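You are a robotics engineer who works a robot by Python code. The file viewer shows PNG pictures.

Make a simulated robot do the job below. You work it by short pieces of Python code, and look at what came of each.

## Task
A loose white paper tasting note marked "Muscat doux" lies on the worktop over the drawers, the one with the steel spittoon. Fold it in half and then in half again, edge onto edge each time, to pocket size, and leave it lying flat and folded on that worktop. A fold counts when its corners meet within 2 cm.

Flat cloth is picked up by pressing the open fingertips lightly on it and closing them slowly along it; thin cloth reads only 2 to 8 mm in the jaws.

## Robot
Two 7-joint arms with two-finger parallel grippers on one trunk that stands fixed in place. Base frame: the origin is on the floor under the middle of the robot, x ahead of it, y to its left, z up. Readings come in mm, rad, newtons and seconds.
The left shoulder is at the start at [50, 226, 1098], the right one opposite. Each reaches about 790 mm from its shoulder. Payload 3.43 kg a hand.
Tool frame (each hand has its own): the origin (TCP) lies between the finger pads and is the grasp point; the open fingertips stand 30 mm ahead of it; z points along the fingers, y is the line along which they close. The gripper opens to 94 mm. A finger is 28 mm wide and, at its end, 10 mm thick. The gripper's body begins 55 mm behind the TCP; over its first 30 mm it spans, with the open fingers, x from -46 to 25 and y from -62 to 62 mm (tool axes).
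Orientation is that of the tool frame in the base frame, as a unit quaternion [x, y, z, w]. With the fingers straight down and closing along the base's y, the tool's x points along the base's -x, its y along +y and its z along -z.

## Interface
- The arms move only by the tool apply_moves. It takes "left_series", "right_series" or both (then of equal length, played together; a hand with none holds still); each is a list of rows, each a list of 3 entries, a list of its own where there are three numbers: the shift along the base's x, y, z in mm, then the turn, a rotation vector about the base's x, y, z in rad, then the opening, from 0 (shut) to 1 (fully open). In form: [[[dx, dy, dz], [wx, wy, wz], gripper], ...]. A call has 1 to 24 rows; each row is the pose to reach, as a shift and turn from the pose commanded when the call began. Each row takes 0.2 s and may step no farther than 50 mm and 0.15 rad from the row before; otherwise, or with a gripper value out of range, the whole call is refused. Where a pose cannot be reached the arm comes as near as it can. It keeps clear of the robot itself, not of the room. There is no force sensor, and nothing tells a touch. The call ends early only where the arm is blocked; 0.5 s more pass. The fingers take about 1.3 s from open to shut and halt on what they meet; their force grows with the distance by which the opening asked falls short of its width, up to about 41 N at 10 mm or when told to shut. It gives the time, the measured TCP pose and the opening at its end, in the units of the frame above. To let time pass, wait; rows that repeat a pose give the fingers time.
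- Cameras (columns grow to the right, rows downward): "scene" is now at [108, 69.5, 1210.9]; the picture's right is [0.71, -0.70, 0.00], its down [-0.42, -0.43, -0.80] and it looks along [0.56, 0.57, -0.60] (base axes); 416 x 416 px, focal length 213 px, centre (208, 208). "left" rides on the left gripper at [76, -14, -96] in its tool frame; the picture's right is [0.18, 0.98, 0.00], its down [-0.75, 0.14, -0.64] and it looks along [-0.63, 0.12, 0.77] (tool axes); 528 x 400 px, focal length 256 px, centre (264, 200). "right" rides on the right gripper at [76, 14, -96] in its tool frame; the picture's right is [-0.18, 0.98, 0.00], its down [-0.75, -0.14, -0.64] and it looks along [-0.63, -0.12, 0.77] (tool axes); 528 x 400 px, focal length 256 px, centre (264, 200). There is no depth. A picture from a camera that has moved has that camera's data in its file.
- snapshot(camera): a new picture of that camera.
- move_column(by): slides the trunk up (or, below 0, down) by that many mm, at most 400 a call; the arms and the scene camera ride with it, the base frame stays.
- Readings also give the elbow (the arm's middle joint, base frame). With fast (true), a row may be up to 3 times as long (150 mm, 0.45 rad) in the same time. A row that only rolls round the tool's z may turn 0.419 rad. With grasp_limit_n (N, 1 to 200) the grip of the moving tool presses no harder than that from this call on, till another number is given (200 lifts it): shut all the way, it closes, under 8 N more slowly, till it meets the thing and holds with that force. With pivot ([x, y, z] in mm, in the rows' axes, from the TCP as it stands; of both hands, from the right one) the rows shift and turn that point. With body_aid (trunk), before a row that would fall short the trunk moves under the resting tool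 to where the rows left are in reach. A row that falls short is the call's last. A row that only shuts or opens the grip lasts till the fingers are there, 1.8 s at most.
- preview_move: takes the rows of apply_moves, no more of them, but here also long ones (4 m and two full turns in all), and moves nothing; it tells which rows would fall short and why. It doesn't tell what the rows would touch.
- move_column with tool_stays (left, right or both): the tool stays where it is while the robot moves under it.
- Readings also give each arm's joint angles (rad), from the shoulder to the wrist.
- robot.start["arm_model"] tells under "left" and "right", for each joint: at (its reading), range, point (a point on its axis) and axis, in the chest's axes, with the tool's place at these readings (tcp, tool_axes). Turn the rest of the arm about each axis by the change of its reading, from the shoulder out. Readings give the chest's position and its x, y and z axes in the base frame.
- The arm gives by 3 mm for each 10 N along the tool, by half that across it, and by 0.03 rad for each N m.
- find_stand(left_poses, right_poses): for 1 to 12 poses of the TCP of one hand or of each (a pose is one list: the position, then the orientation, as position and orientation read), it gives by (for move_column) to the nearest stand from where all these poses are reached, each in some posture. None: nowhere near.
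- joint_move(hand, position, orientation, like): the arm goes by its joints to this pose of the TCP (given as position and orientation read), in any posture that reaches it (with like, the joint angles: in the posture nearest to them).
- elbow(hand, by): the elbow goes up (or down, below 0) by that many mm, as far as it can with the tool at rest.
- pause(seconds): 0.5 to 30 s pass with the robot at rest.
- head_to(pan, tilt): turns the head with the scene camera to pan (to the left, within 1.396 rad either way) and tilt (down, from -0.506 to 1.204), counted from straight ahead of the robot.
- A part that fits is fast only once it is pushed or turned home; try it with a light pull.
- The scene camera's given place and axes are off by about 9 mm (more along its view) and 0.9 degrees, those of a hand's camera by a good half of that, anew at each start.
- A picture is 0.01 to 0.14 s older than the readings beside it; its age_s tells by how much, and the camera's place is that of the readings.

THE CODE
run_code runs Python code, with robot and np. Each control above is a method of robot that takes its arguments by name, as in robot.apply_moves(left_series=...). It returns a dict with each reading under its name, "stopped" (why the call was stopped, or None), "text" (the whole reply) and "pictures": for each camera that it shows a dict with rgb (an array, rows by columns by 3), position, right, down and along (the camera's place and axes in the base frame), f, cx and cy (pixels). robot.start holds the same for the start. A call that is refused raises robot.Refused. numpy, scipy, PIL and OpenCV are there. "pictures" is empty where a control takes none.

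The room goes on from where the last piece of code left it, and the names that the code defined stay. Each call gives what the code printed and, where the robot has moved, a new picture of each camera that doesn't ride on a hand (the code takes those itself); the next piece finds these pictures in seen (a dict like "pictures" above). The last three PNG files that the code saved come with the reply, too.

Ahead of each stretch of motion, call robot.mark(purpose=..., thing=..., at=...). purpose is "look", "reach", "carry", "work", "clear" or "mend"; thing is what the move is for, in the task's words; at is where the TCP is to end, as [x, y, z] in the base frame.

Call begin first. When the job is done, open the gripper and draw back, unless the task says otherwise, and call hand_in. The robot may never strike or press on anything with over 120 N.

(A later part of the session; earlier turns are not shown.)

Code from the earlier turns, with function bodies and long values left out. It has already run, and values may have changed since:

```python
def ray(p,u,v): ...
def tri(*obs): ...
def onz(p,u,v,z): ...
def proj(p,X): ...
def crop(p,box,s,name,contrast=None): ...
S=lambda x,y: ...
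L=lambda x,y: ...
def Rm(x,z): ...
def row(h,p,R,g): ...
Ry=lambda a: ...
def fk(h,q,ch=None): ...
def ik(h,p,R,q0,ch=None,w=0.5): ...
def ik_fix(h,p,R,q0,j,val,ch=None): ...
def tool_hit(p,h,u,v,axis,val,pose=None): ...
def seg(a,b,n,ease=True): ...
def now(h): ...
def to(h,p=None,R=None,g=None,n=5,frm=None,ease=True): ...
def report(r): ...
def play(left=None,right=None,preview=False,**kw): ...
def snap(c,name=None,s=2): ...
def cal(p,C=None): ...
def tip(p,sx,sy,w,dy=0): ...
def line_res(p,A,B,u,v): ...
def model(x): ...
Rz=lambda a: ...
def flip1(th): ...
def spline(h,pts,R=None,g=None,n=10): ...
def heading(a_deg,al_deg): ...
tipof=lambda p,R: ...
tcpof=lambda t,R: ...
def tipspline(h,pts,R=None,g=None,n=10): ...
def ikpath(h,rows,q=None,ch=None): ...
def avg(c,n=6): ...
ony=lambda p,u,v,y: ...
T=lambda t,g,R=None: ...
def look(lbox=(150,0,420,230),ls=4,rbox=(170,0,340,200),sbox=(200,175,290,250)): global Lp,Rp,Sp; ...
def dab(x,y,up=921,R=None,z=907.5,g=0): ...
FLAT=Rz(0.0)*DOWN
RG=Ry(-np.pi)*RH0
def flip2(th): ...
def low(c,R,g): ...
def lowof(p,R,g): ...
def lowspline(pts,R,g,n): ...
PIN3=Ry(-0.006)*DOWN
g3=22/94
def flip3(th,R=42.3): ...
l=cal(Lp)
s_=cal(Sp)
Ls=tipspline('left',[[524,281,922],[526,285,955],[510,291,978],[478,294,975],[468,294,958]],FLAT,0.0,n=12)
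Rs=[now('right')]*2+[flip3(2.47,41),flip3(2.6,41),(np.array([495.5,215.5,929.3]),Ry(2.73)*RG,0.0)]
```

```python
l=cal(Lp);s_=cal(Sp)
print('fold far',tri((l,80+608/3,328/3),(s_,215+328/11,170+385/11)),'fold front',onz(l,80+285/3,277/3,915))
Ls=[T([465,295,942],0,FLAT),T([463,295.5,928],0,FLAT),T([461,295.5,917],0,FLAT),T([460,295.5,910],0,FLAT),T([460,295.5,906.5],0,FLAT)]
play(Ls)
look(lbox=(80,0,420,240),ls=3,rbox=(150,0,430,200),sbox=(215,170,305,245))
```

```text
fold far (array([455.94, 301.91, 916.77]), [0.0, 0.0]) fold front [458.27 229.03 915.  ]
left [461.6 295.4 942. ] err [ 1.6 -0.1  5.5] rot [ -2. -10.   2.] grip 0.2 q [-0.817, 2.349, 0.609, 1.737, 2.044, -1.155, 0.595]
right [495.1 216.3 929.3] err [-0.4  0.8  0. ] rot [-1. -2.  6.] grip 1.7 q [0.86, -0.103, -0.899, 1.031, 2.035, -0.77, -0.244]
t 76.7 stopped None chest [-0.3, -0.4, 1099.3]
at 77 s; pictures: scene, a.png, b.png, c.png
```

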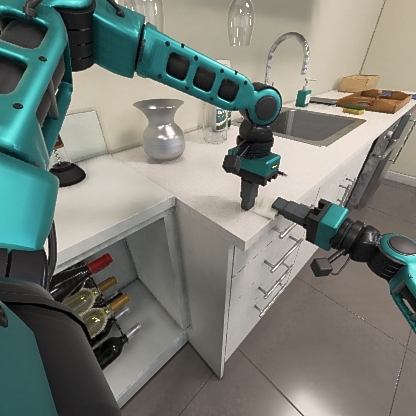

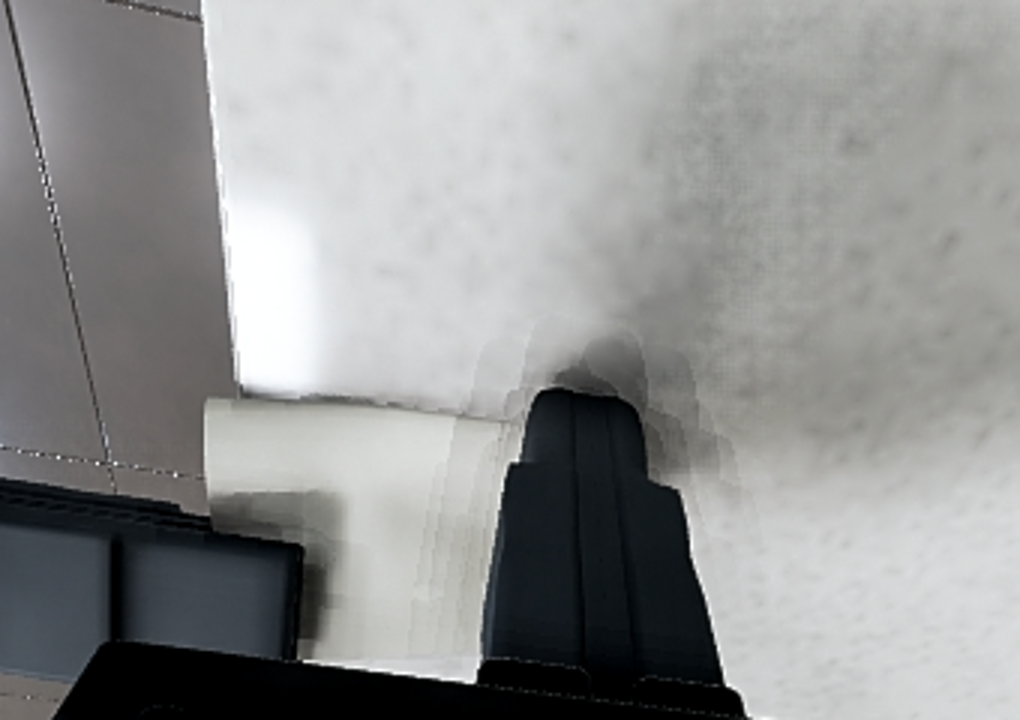

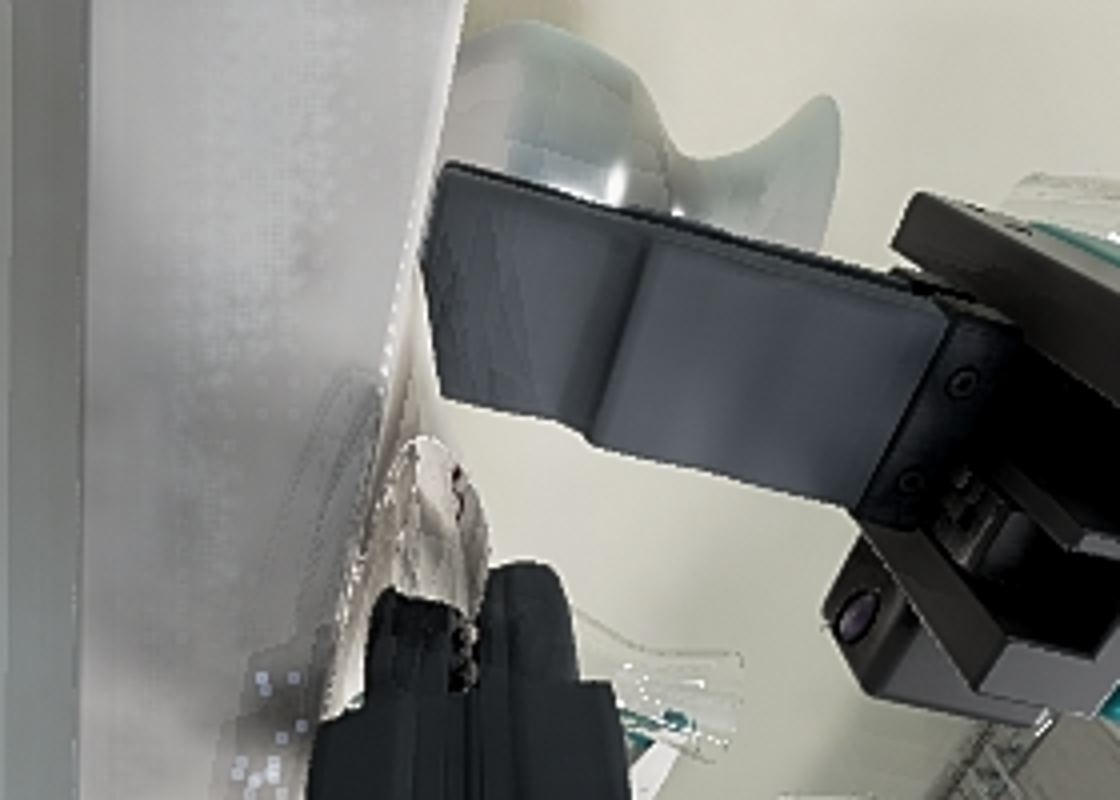

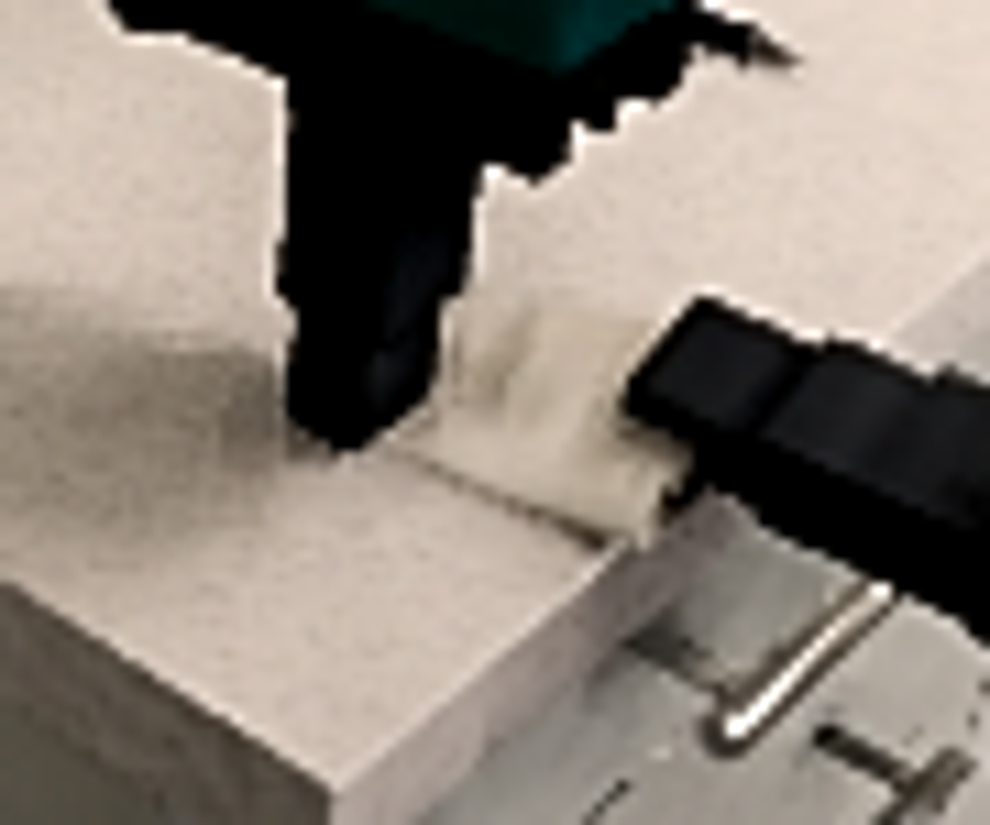

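```python
Rs=[(np.array([494.5,215.5,931.5]),Ry(2.78)*RG,0.07)]*3
Ls=[now('left')]*3+[T([461,293,918],0,FLAT),T([463,283,929],0,FLAT),T([463,274,928],0,FLAT),T([461.5,273.5,917],0,FLAT),T([460.5,273.5,910],0,FLAT),T([460.5,273.5,906.5],0,FLAT)]
play(Ls,Rs)
look(lbox=(80,0,420,240),ls=3,rbox=(150,0,430,200),sbox=(215,170,305,245))
```

```text
left [461.9 272.8 941.9] err [ 1.4 -0.7  5.4] rot [-2. -8.  2.] grip 0.2 q [-0.833, 2.403, 0.632, 1.742, 2.063, -1.141, 0.644]
right [495. 215. 932.] err [ 0.5 -0.5  0.5] rot [ 1. -4.  4.] grip 5.7 q [0.862, -0.096, -0.904, 1.042, 2.037, -0.764, -0.185]
t 78.9 stopped None chest [-0.2, -0.4, 1099.3]
at 79 s; pictures: scene, a.png, b.png, c.png
```

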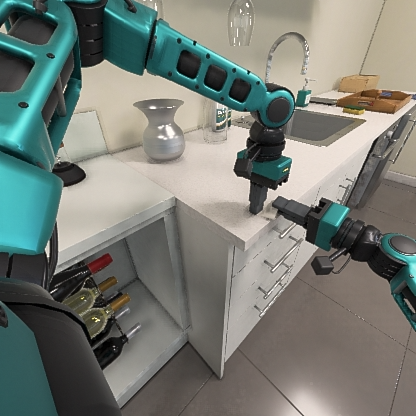

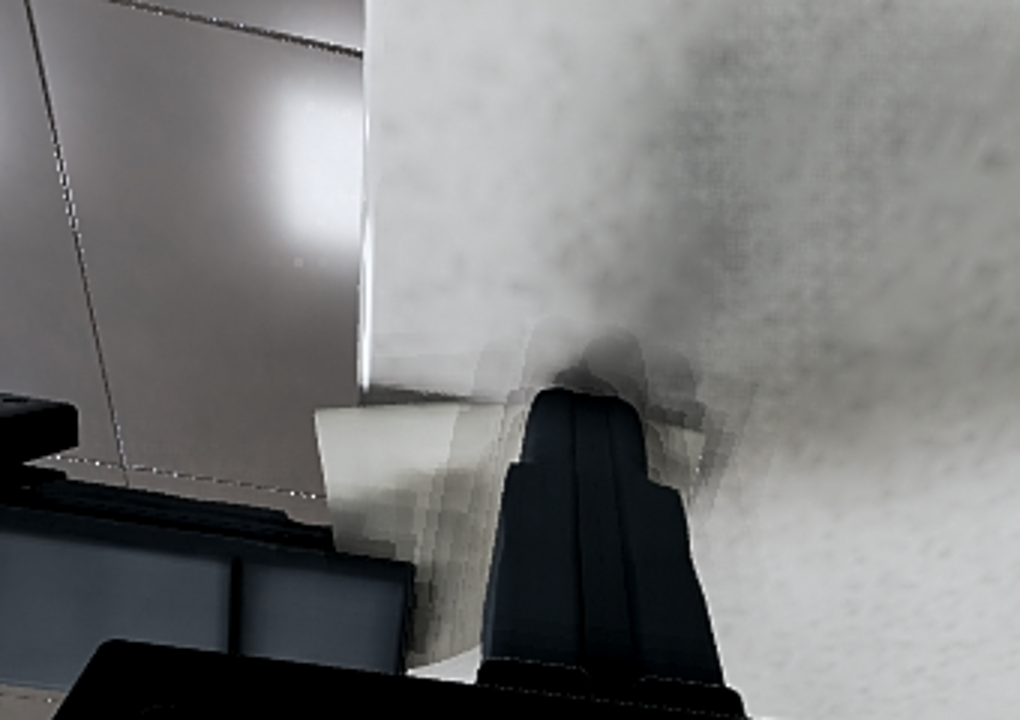

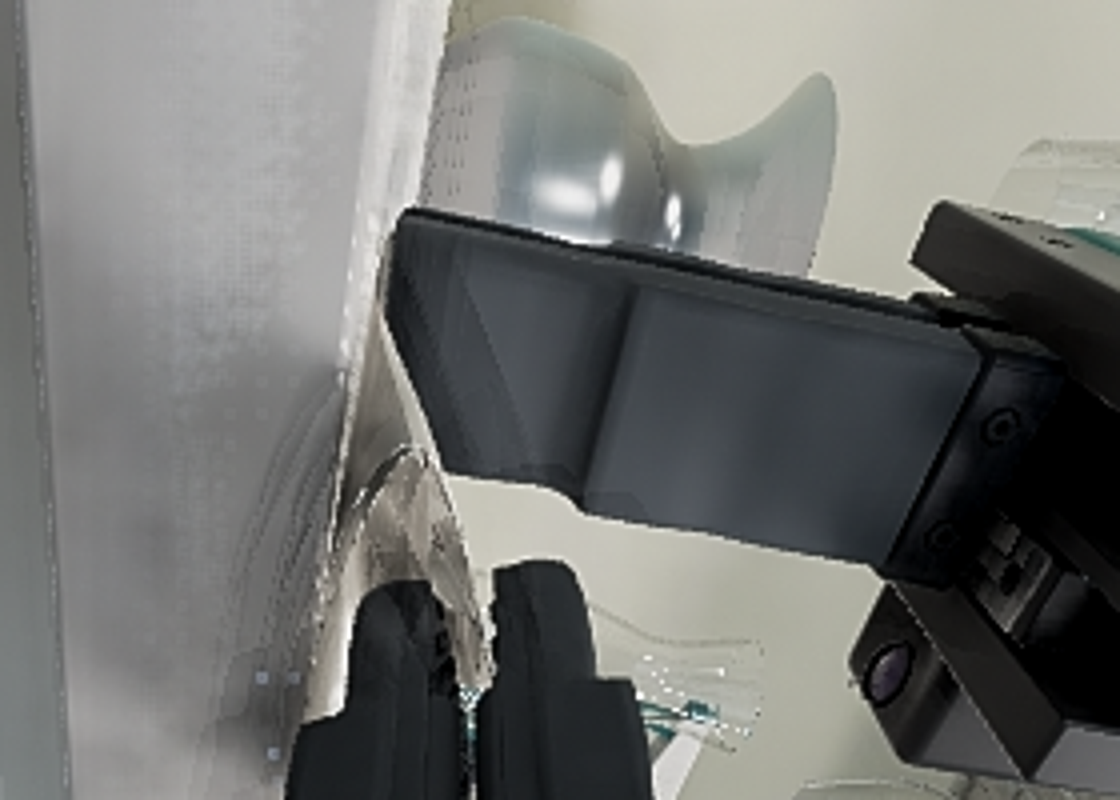

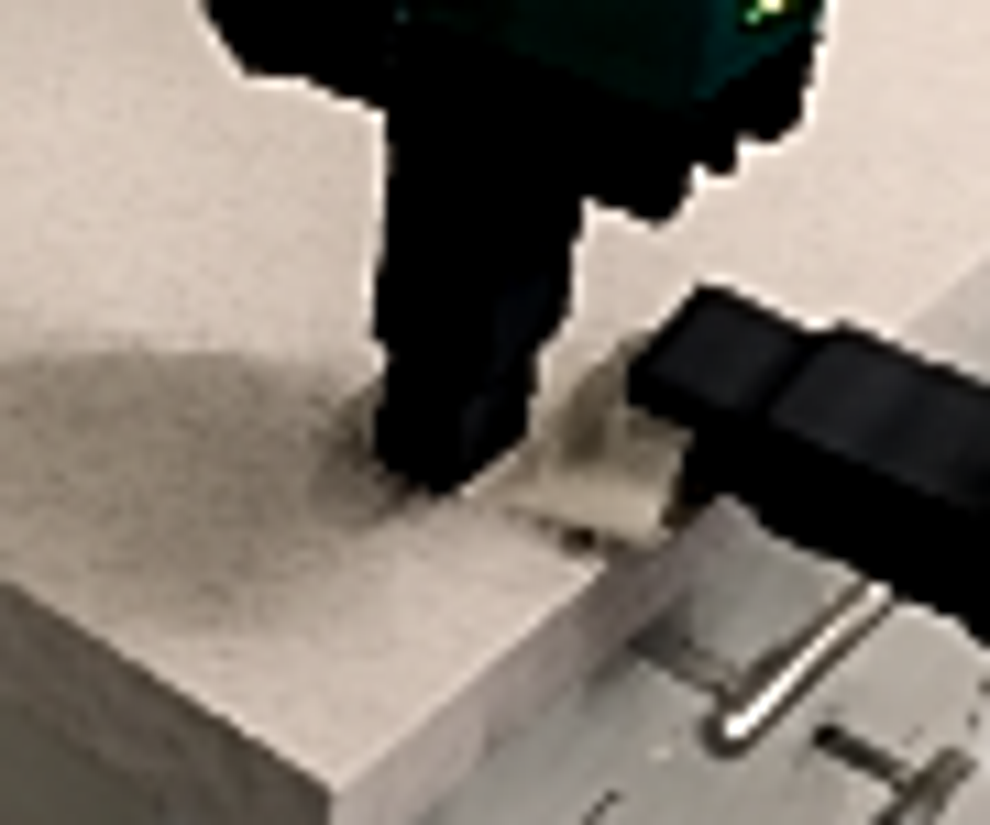

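```python
robot.mark(purpose='clear',thing='tasting note',at=[495,165,930])
Rs=to('right',[495,190,931],None,0.07,n=3);Rs+=to('right',[497,160,925],Ry(3.0)*RG,0.3,n=3,frm=Rs[-1],ease=False)
play(right=Rs)
look(lbox=(80,0,420,240),ls=3,rbox=(150,0,430,200),sbox=(215,170,305,245))
```

```text
left [461.9 272.8 941.9] err [ 1.4 -0.7  5.4] rot [-2. -8.  2.] grip 0.2 q [-0.831, 2.403, 0.632, 1.742, 2.065, -1.143, 0.642]
right [496.  160.1 925.8] err [-1.   0.1  0.8] rot [-1. -1. -2.] grip 28.4 q [0.833, 0.072, -0.918, 1.192, 2.105, -0.782, 0.051]
t 80.9 stopped None chest [-1.6, -0.3, 1097.0]
at 81 s; pictures: scene, a.png, b.png, c.png
```

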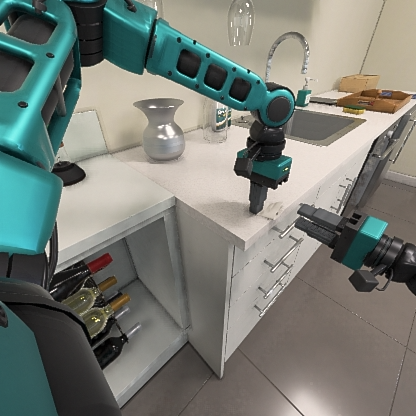

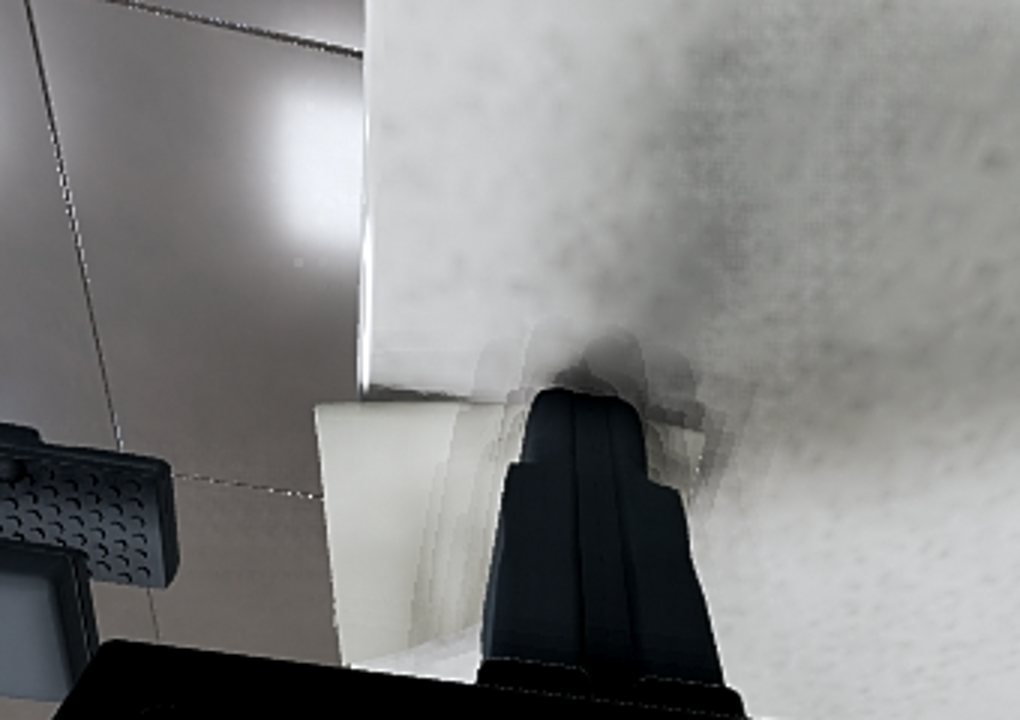

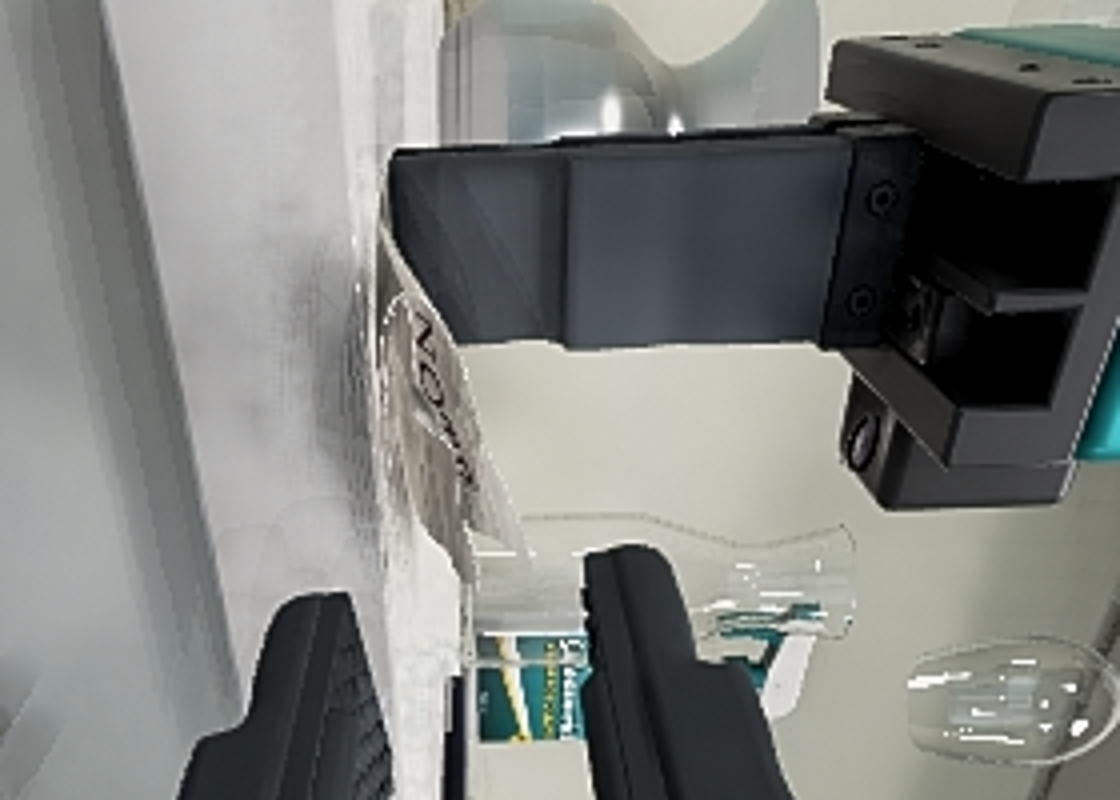

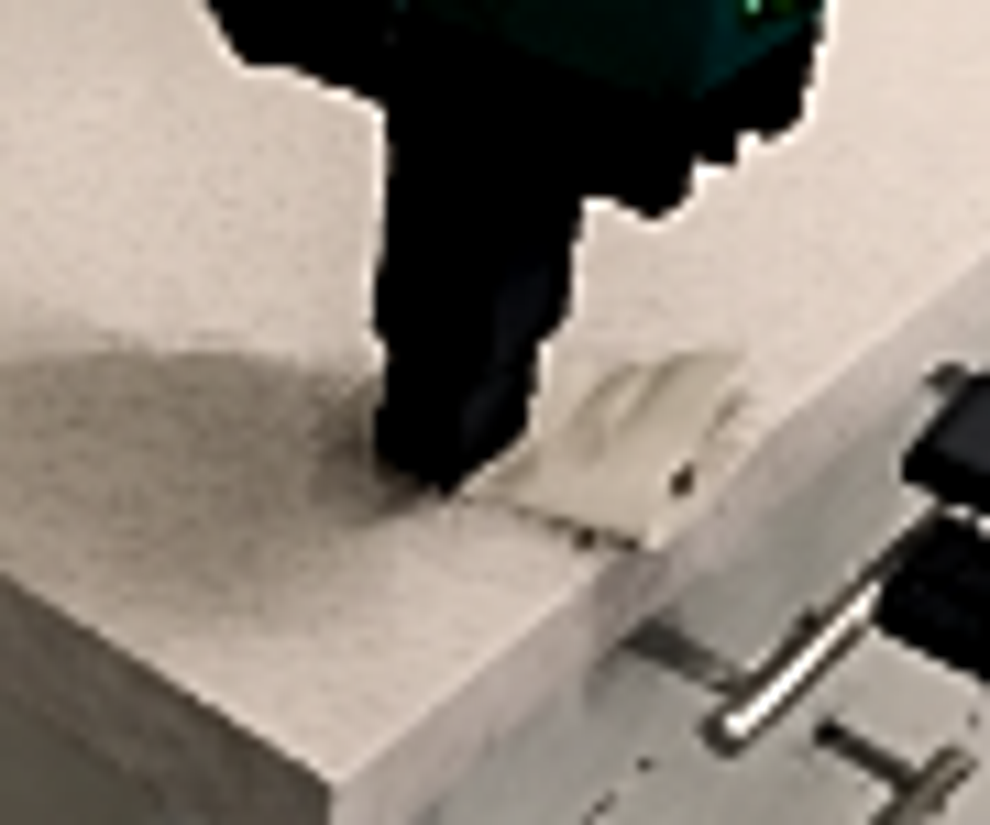

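```python
robot.mark(purpose='carry',thing='tasting note',at=[460,304,940])
Ls=[T([460.5,276,909.5],0,FLAT),T([460.5,285,909.5],0,FLAT),T([460.5,296,909.5],0,FLAT),T([460.5,303.5,909.5],0,FLAT),T([460.5,304,909.5],0,FLAT)]
play(Ls)
robot.mark(purpose='work',thing='tasting note',at=[460,266,940])
def hop(x,y0,y1,z=906.5,up=928):
    return [T([x,y0,918],0,FLAT),T([x+2,(y0+y1)/2,up],0,FLAT),T([x+2,y1,up-2],0,FLAT),T([x+1,y1,916],0,FLAT),T([x,y1,z],0,FLAT),T([x,y1,z],0,FLAT)]
play(hop(460.5,303,284)+hop(460.5,284,266))
look(lbox=(140,0,480,240),ls=3,rbox=(150,0,430,200),sbox=(215,170,305,245))
```

```text
left [462.9 302.6 942. ] err [ 2.4 -1.4  2.5] rot [-2. -6.  0.] grip 0.2 q [-0.812, 2.337, 0.602, 1.723, 2.049, -1.169, 0.569]
right [497.1 159.1 925.1] err [ 0.1 -0.9  0.1] rot [-1. -1. -2.] grip 28.4 q [0.833, 0.07, -0.918, 1.187, 2.107, -0.784, 0.047]
t 82.2 stopped None chest [-1.2, -0.4, 1097.0]
left [460.8 265.5 941.8] err [ 0.3 -0.5  5.3] rot [ 2. -8.  2.] grip 0.2 q [-0.833, 2.421, 0.635, 1.749, 2.066, -1.134, 0.663]
right [496.9 159.2 925.2] err [-0.1 -0.8  0.2] rot [-1. -1. -2.] grip 28.4 q [0.833, 0.07, -0.918, 1.187, 2.105, -0.784, 0.047]
t 84.7 stopped None chest [-1.5, -0.2, 1097.3]
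at 85 s; pictures: scene, a.png, b.png, c.png
```

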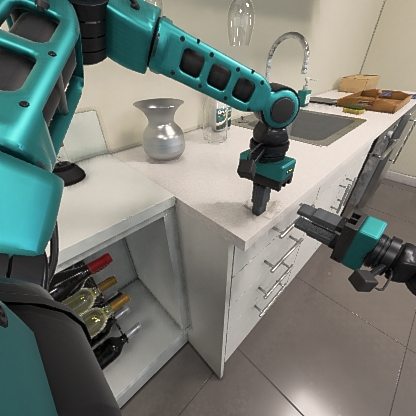

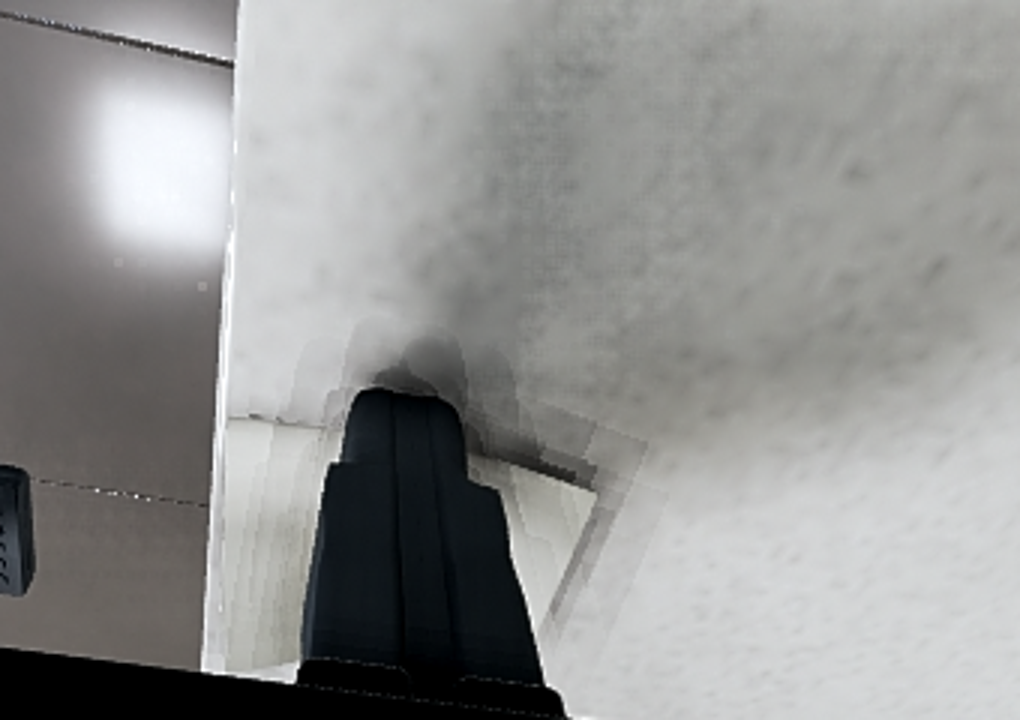

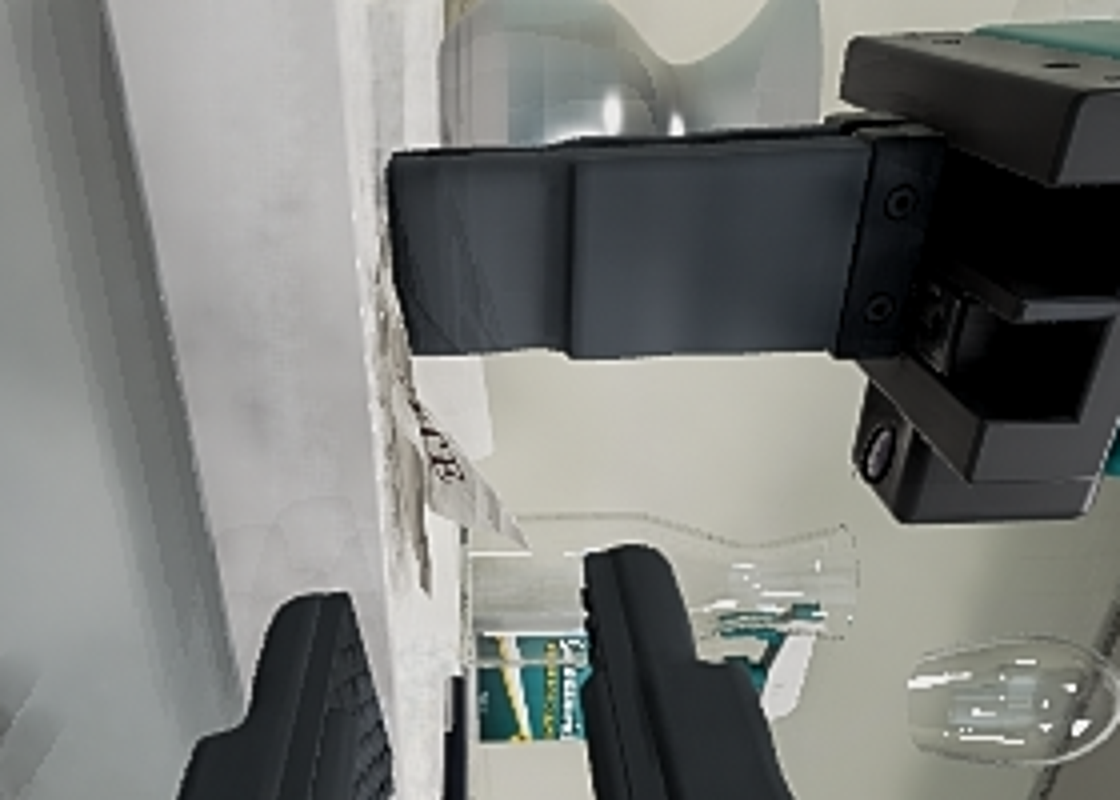

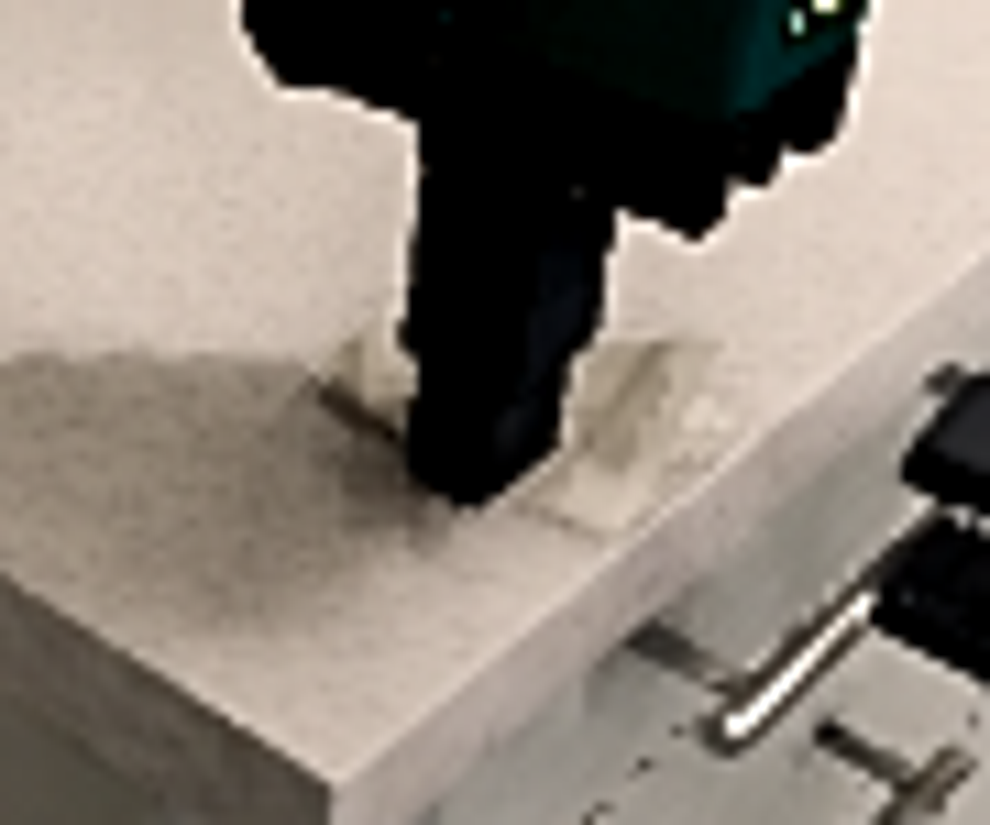

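```python
play([T([460.5,266,920],0,FLAT),T([461,262,938],0,FLAT),T([462,252,950],0,FLAT),T([462,247,950],0,FLAT)])
look(lbox=(200,60,420,230),ls=5,rbox=(210,20,330,190),sbox=(225,175,295,235))
crop(Rp,(210,20,330,190),6,'b.png',(60,255));crop(Sp,(225,175,295,235),15,'c.png',(120,250))
```

```text
left [462.  246.6 978. ] err [ 0.  -0.4 -2. ] rot [-2.  0.  2.] grip 0.2 q [-0.82, 2.426, 0.745, 1.728, 2.089, -1.253, 0.696]
right [497.4 159.4 924.6] err [ 0.4 -0.6 -0.4] rot [-3. -0. -0.] grip 28.4 q [0.831, 0.068, -0.916, 1.185, 2.107, -0.784, 0.044]
t 85.9 stopped None chest [0.4, -0.0, 1097.0]
at 86 s; pictures: scene, a.png, b.png, c.png
```

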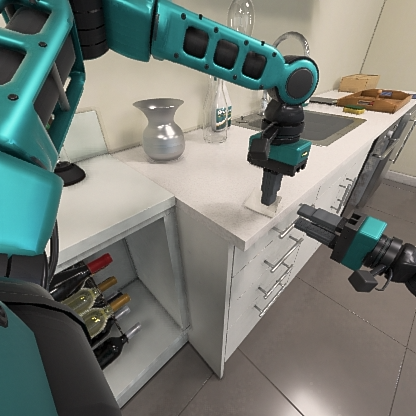

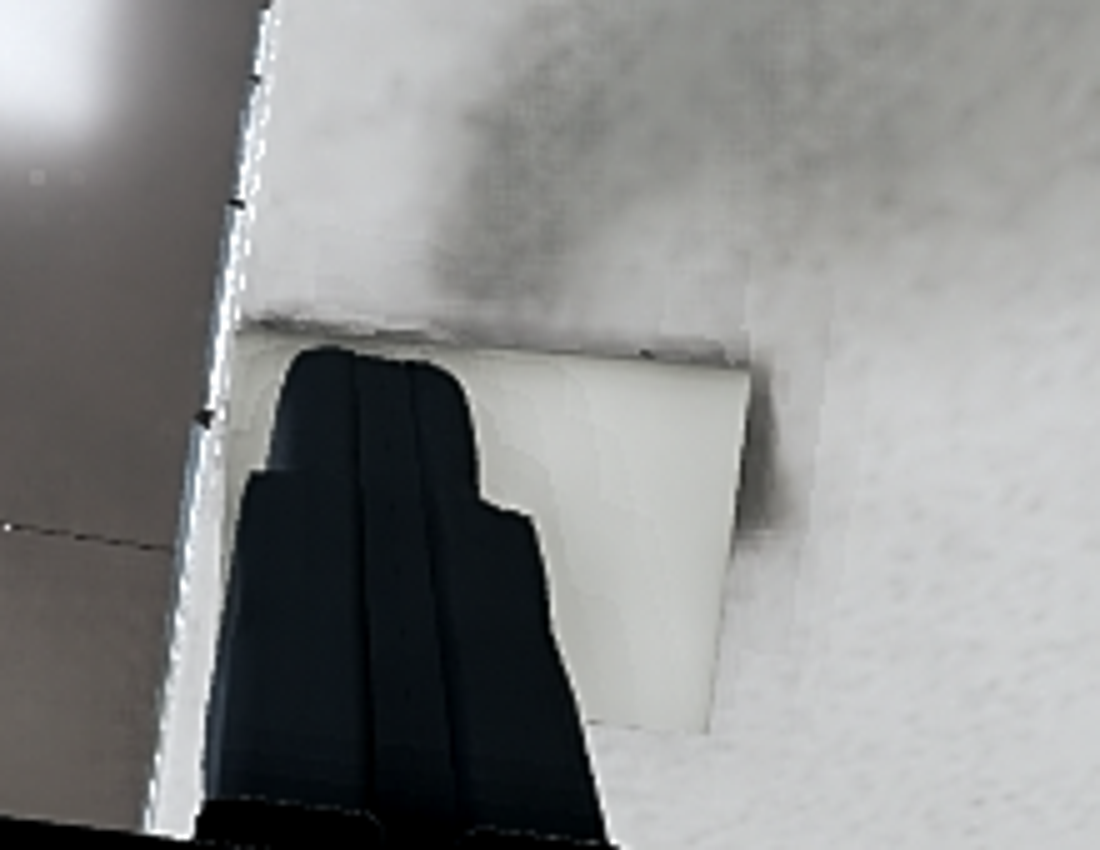

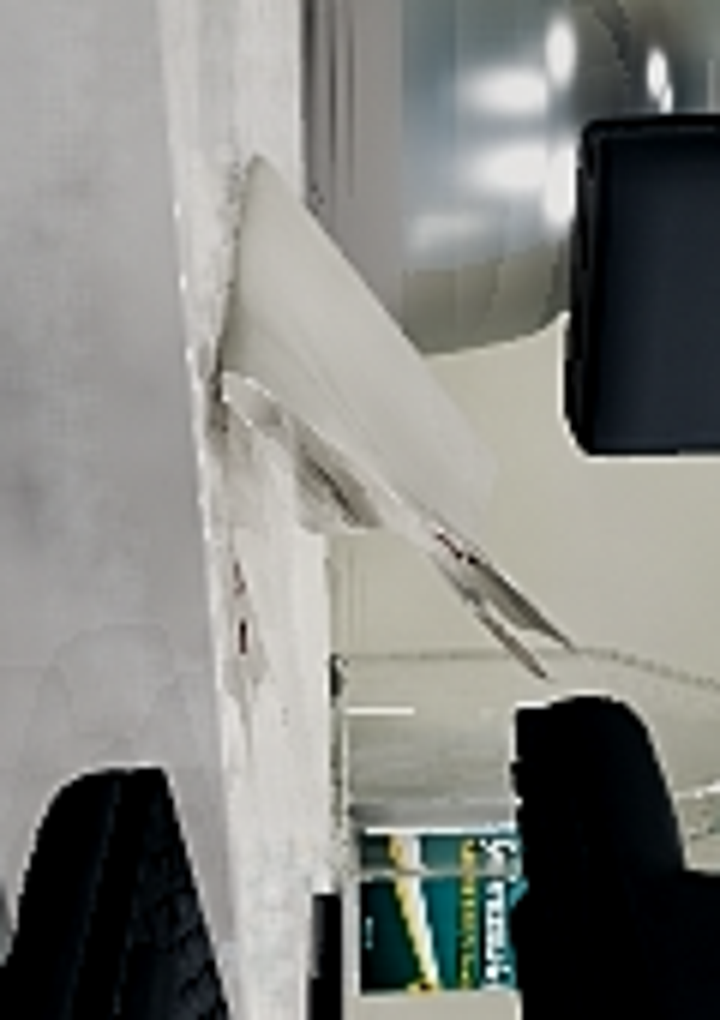

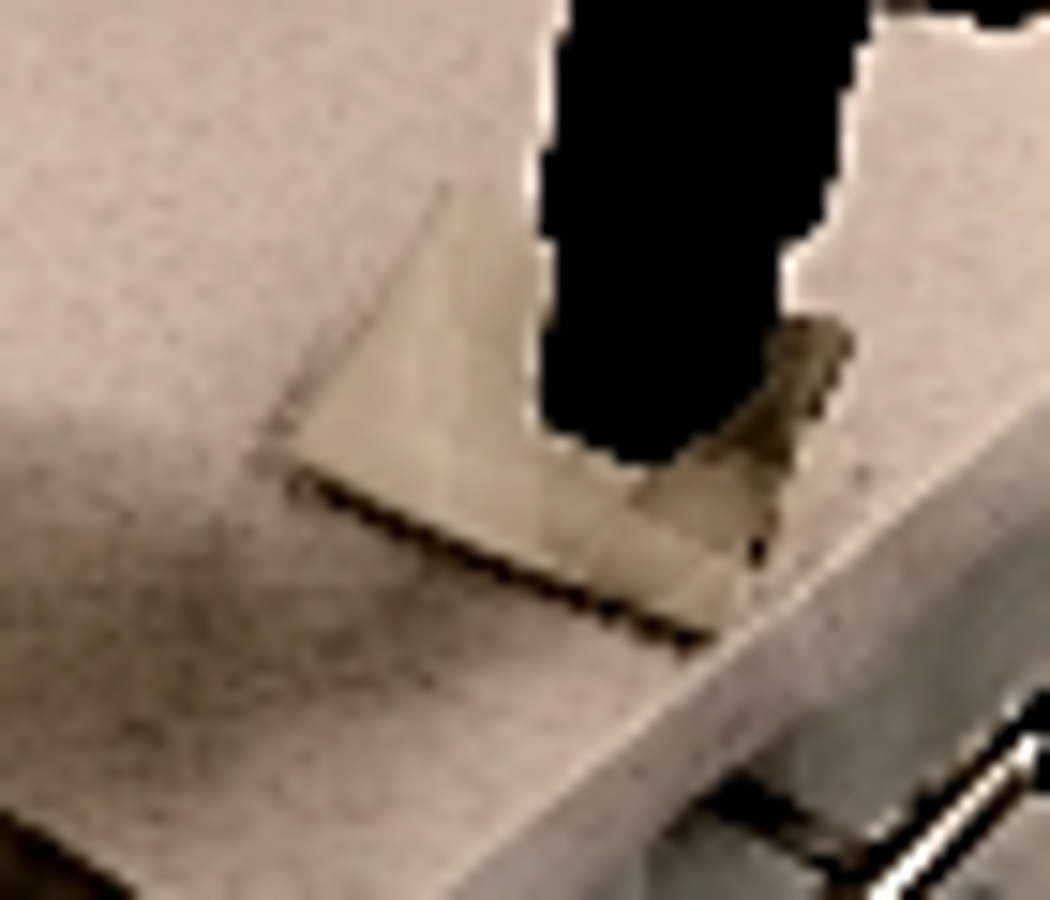

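```python
l=cal(Lp);s_=cal(Sp);r_=cal(Rp)
print('fold far',tri((l,200+750/5,60+372/5),(s_,225+268/15,175+452/15),(r_,210+255/6,20+153/6)))
print('fold front',tri((l,200+237/5,60+335/5),(r_,210+224/6,20+378/6)))
print('top far',tri((l,200+708/5,60+733/5),(s_,225+450/15,175+185/15),(r_,210+497/6,20+470/6)))
print('top front',tri((s_,225+853/15,175+330/15),(r_,210+575/6,20+648/6)))
```

```text
fold far (array([457.1 , 307.42, 912.27]), [0.7, 0.7, 0.3])
fold front (array([465.28, 233.1 , 911.24]), [0.4, 0.4])
top far (array([498.61, 307.41, 945.03]), [1.2, 1.3, 2.0])
top front (array([497.34, 237.19, 949.31]), [0.2, 0.2])
at 86 s; pictures: none, as the robot has not moved
```

```python
robot.mark(purpose='work',thing='tasting note',at=[461,244,940])
play([T([462,245,934],0,FLAT),T([461.5,244.5,922],0,FLAT),T([461,244,913],0,FLAT),T([461,244,906.5],0,FLAT)])
play([T([461,244,902],0,FLAT),T([461,244,898],0,FLAT),T([461,244,898],0,FLAT)])
look(lbox=(200,60,420,230),ls=5,rbox=(210,20,330,190),sbox=(225,175,295,235))
crop(Rp,(210,20,330,190),6,'b.png',(60,255));crop(Sp,(225,175,295,235),15,'c.png',(120,250))
```

```text
left [462.7 244.1 941.4] err [1.7 0.1 4.9] rot [ 2. -8.  4.] grip 0.2 q [-0.885, 2.438, 0.716, 1.754, 2.037, -1.157, 0.733]
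right [496.7 159.1 925.2] err [-0.3 -0.9  0.2] rot [-3. -1. -2.] grip 28.4 q [0.831, 0.068, -0.916, 1.185, 2.107, -0.784, 0.044]
t 87.1 stopped None chest [-0.7, -0.8, 1097.4]
left [462.9 243.6 941.1] err [ 1.9 -0.4 13.1] rot [  4. -20.   4.] grip 0.2 q [-0.885, 2.438, 0.714, 1.756, 2.03, -1.148, 0.738]
right [495.5 160.1 926.2] err [-1.5  0.1  1.2] rot [-0. -4.  1.] grip 28.4 q [0.831, 0.068, -0.916, 1.185, 2.107, -0.784, 0.042]
t 87.8 stopped None chest [-2.5, -1.4, 1099.4]
at 88 s; pictures: scene, a.png, b.png, c.png
```

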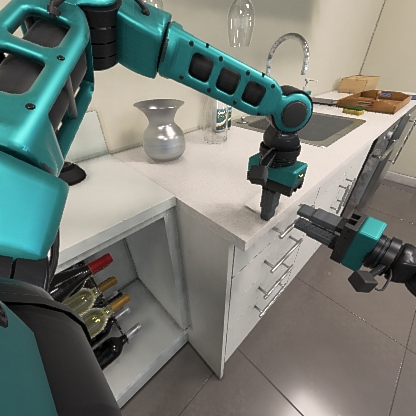

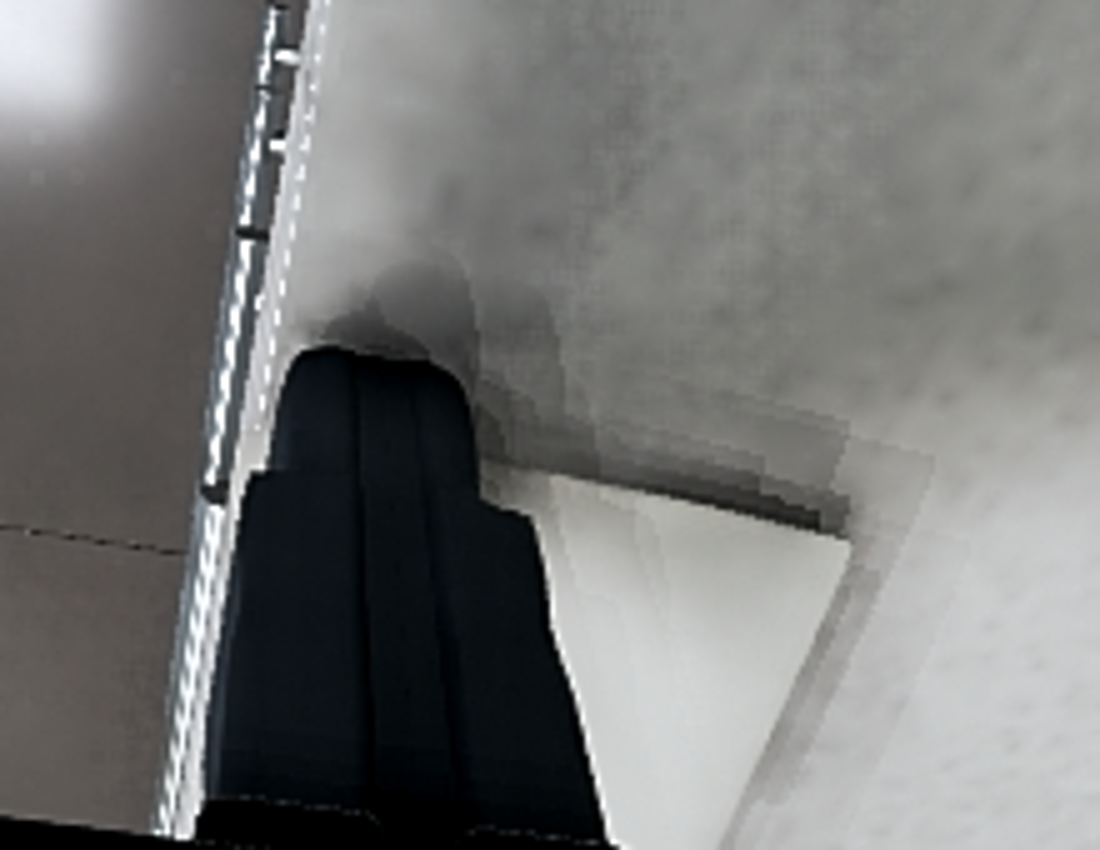

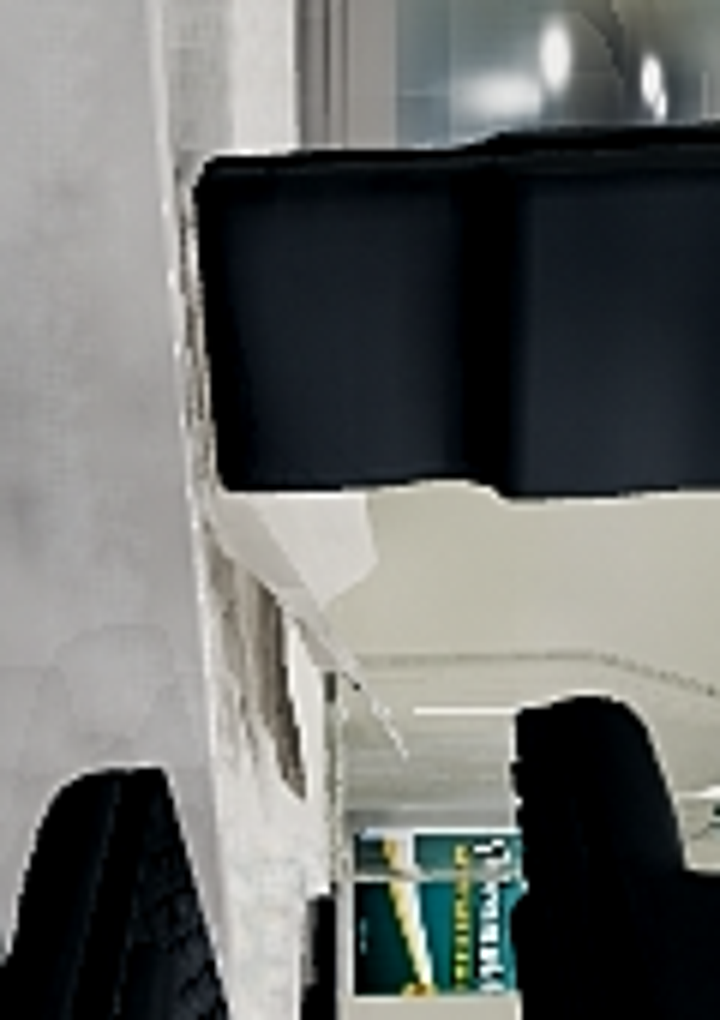

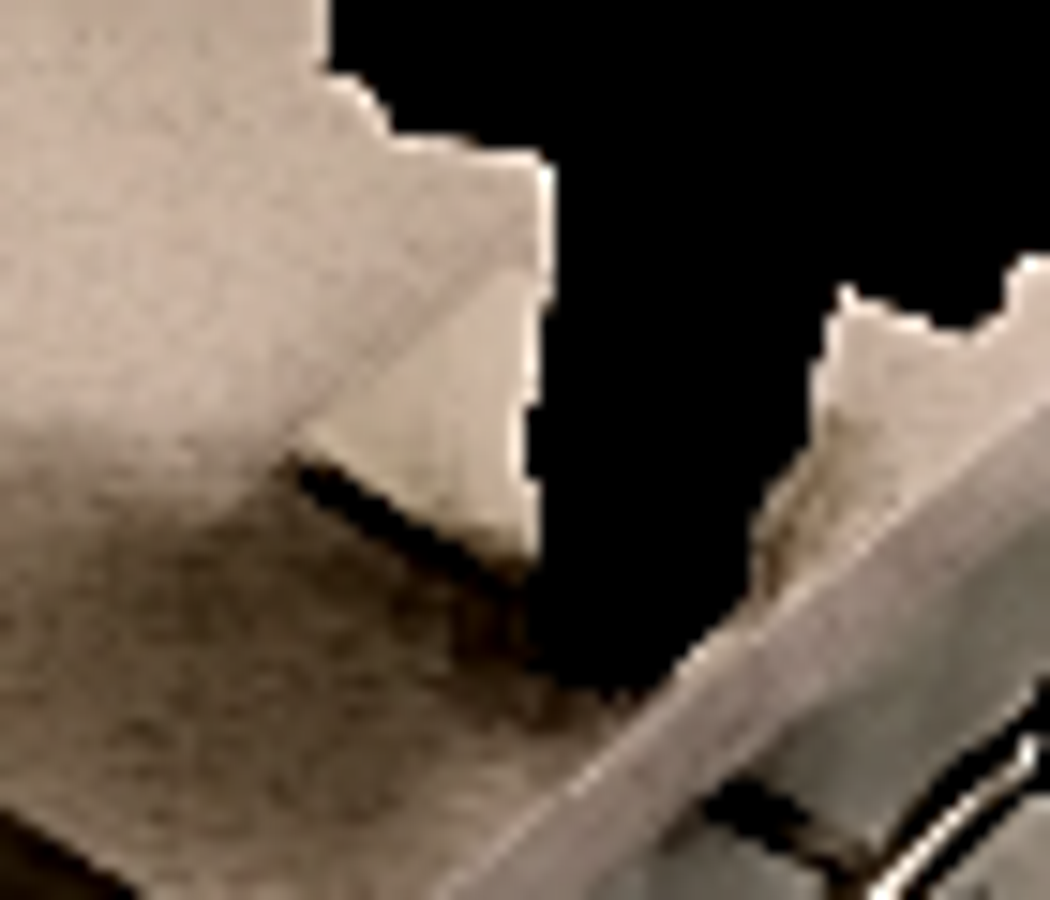

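```python
play([T([461,244,910],0,FLAT),T([460,244,925],0,FLAT),T([457,250,944],0,FLAT),T([457,263,950],0,FLAT)])
def look2():
    look(lbox=(200,60,420,230),ls=5,rbox=(210,20,330,190),sbox=(225,175,295,235))
    crop(Rp,(210,20,330,190),6,'b.png',(60,255));crop(Sp,(225,175,295,235),15,'c.png',(120,250))
look2()
```

```text
left [457.2 261.  979.3] err [ 0.2 -2.  -0.7] rot [-2. -4.  2.] grip 0.2 q [-0.792, 2.384, 0.721, 1.745, 2.08, -1.26, 0.672]
right [497.4 160.5 925.5] err [0.4 0.5 0.5] rot [-1.  1. -2.] grip 28.4 q [0.833, 0.07, -0.916, 1.185, 2.107, -0.784, 0.045]
t 89.1 stopped None chest [-0.1, -0.1, 1098.2]
at 89 s; pictures: scene, a.png, b.png, c.png
```

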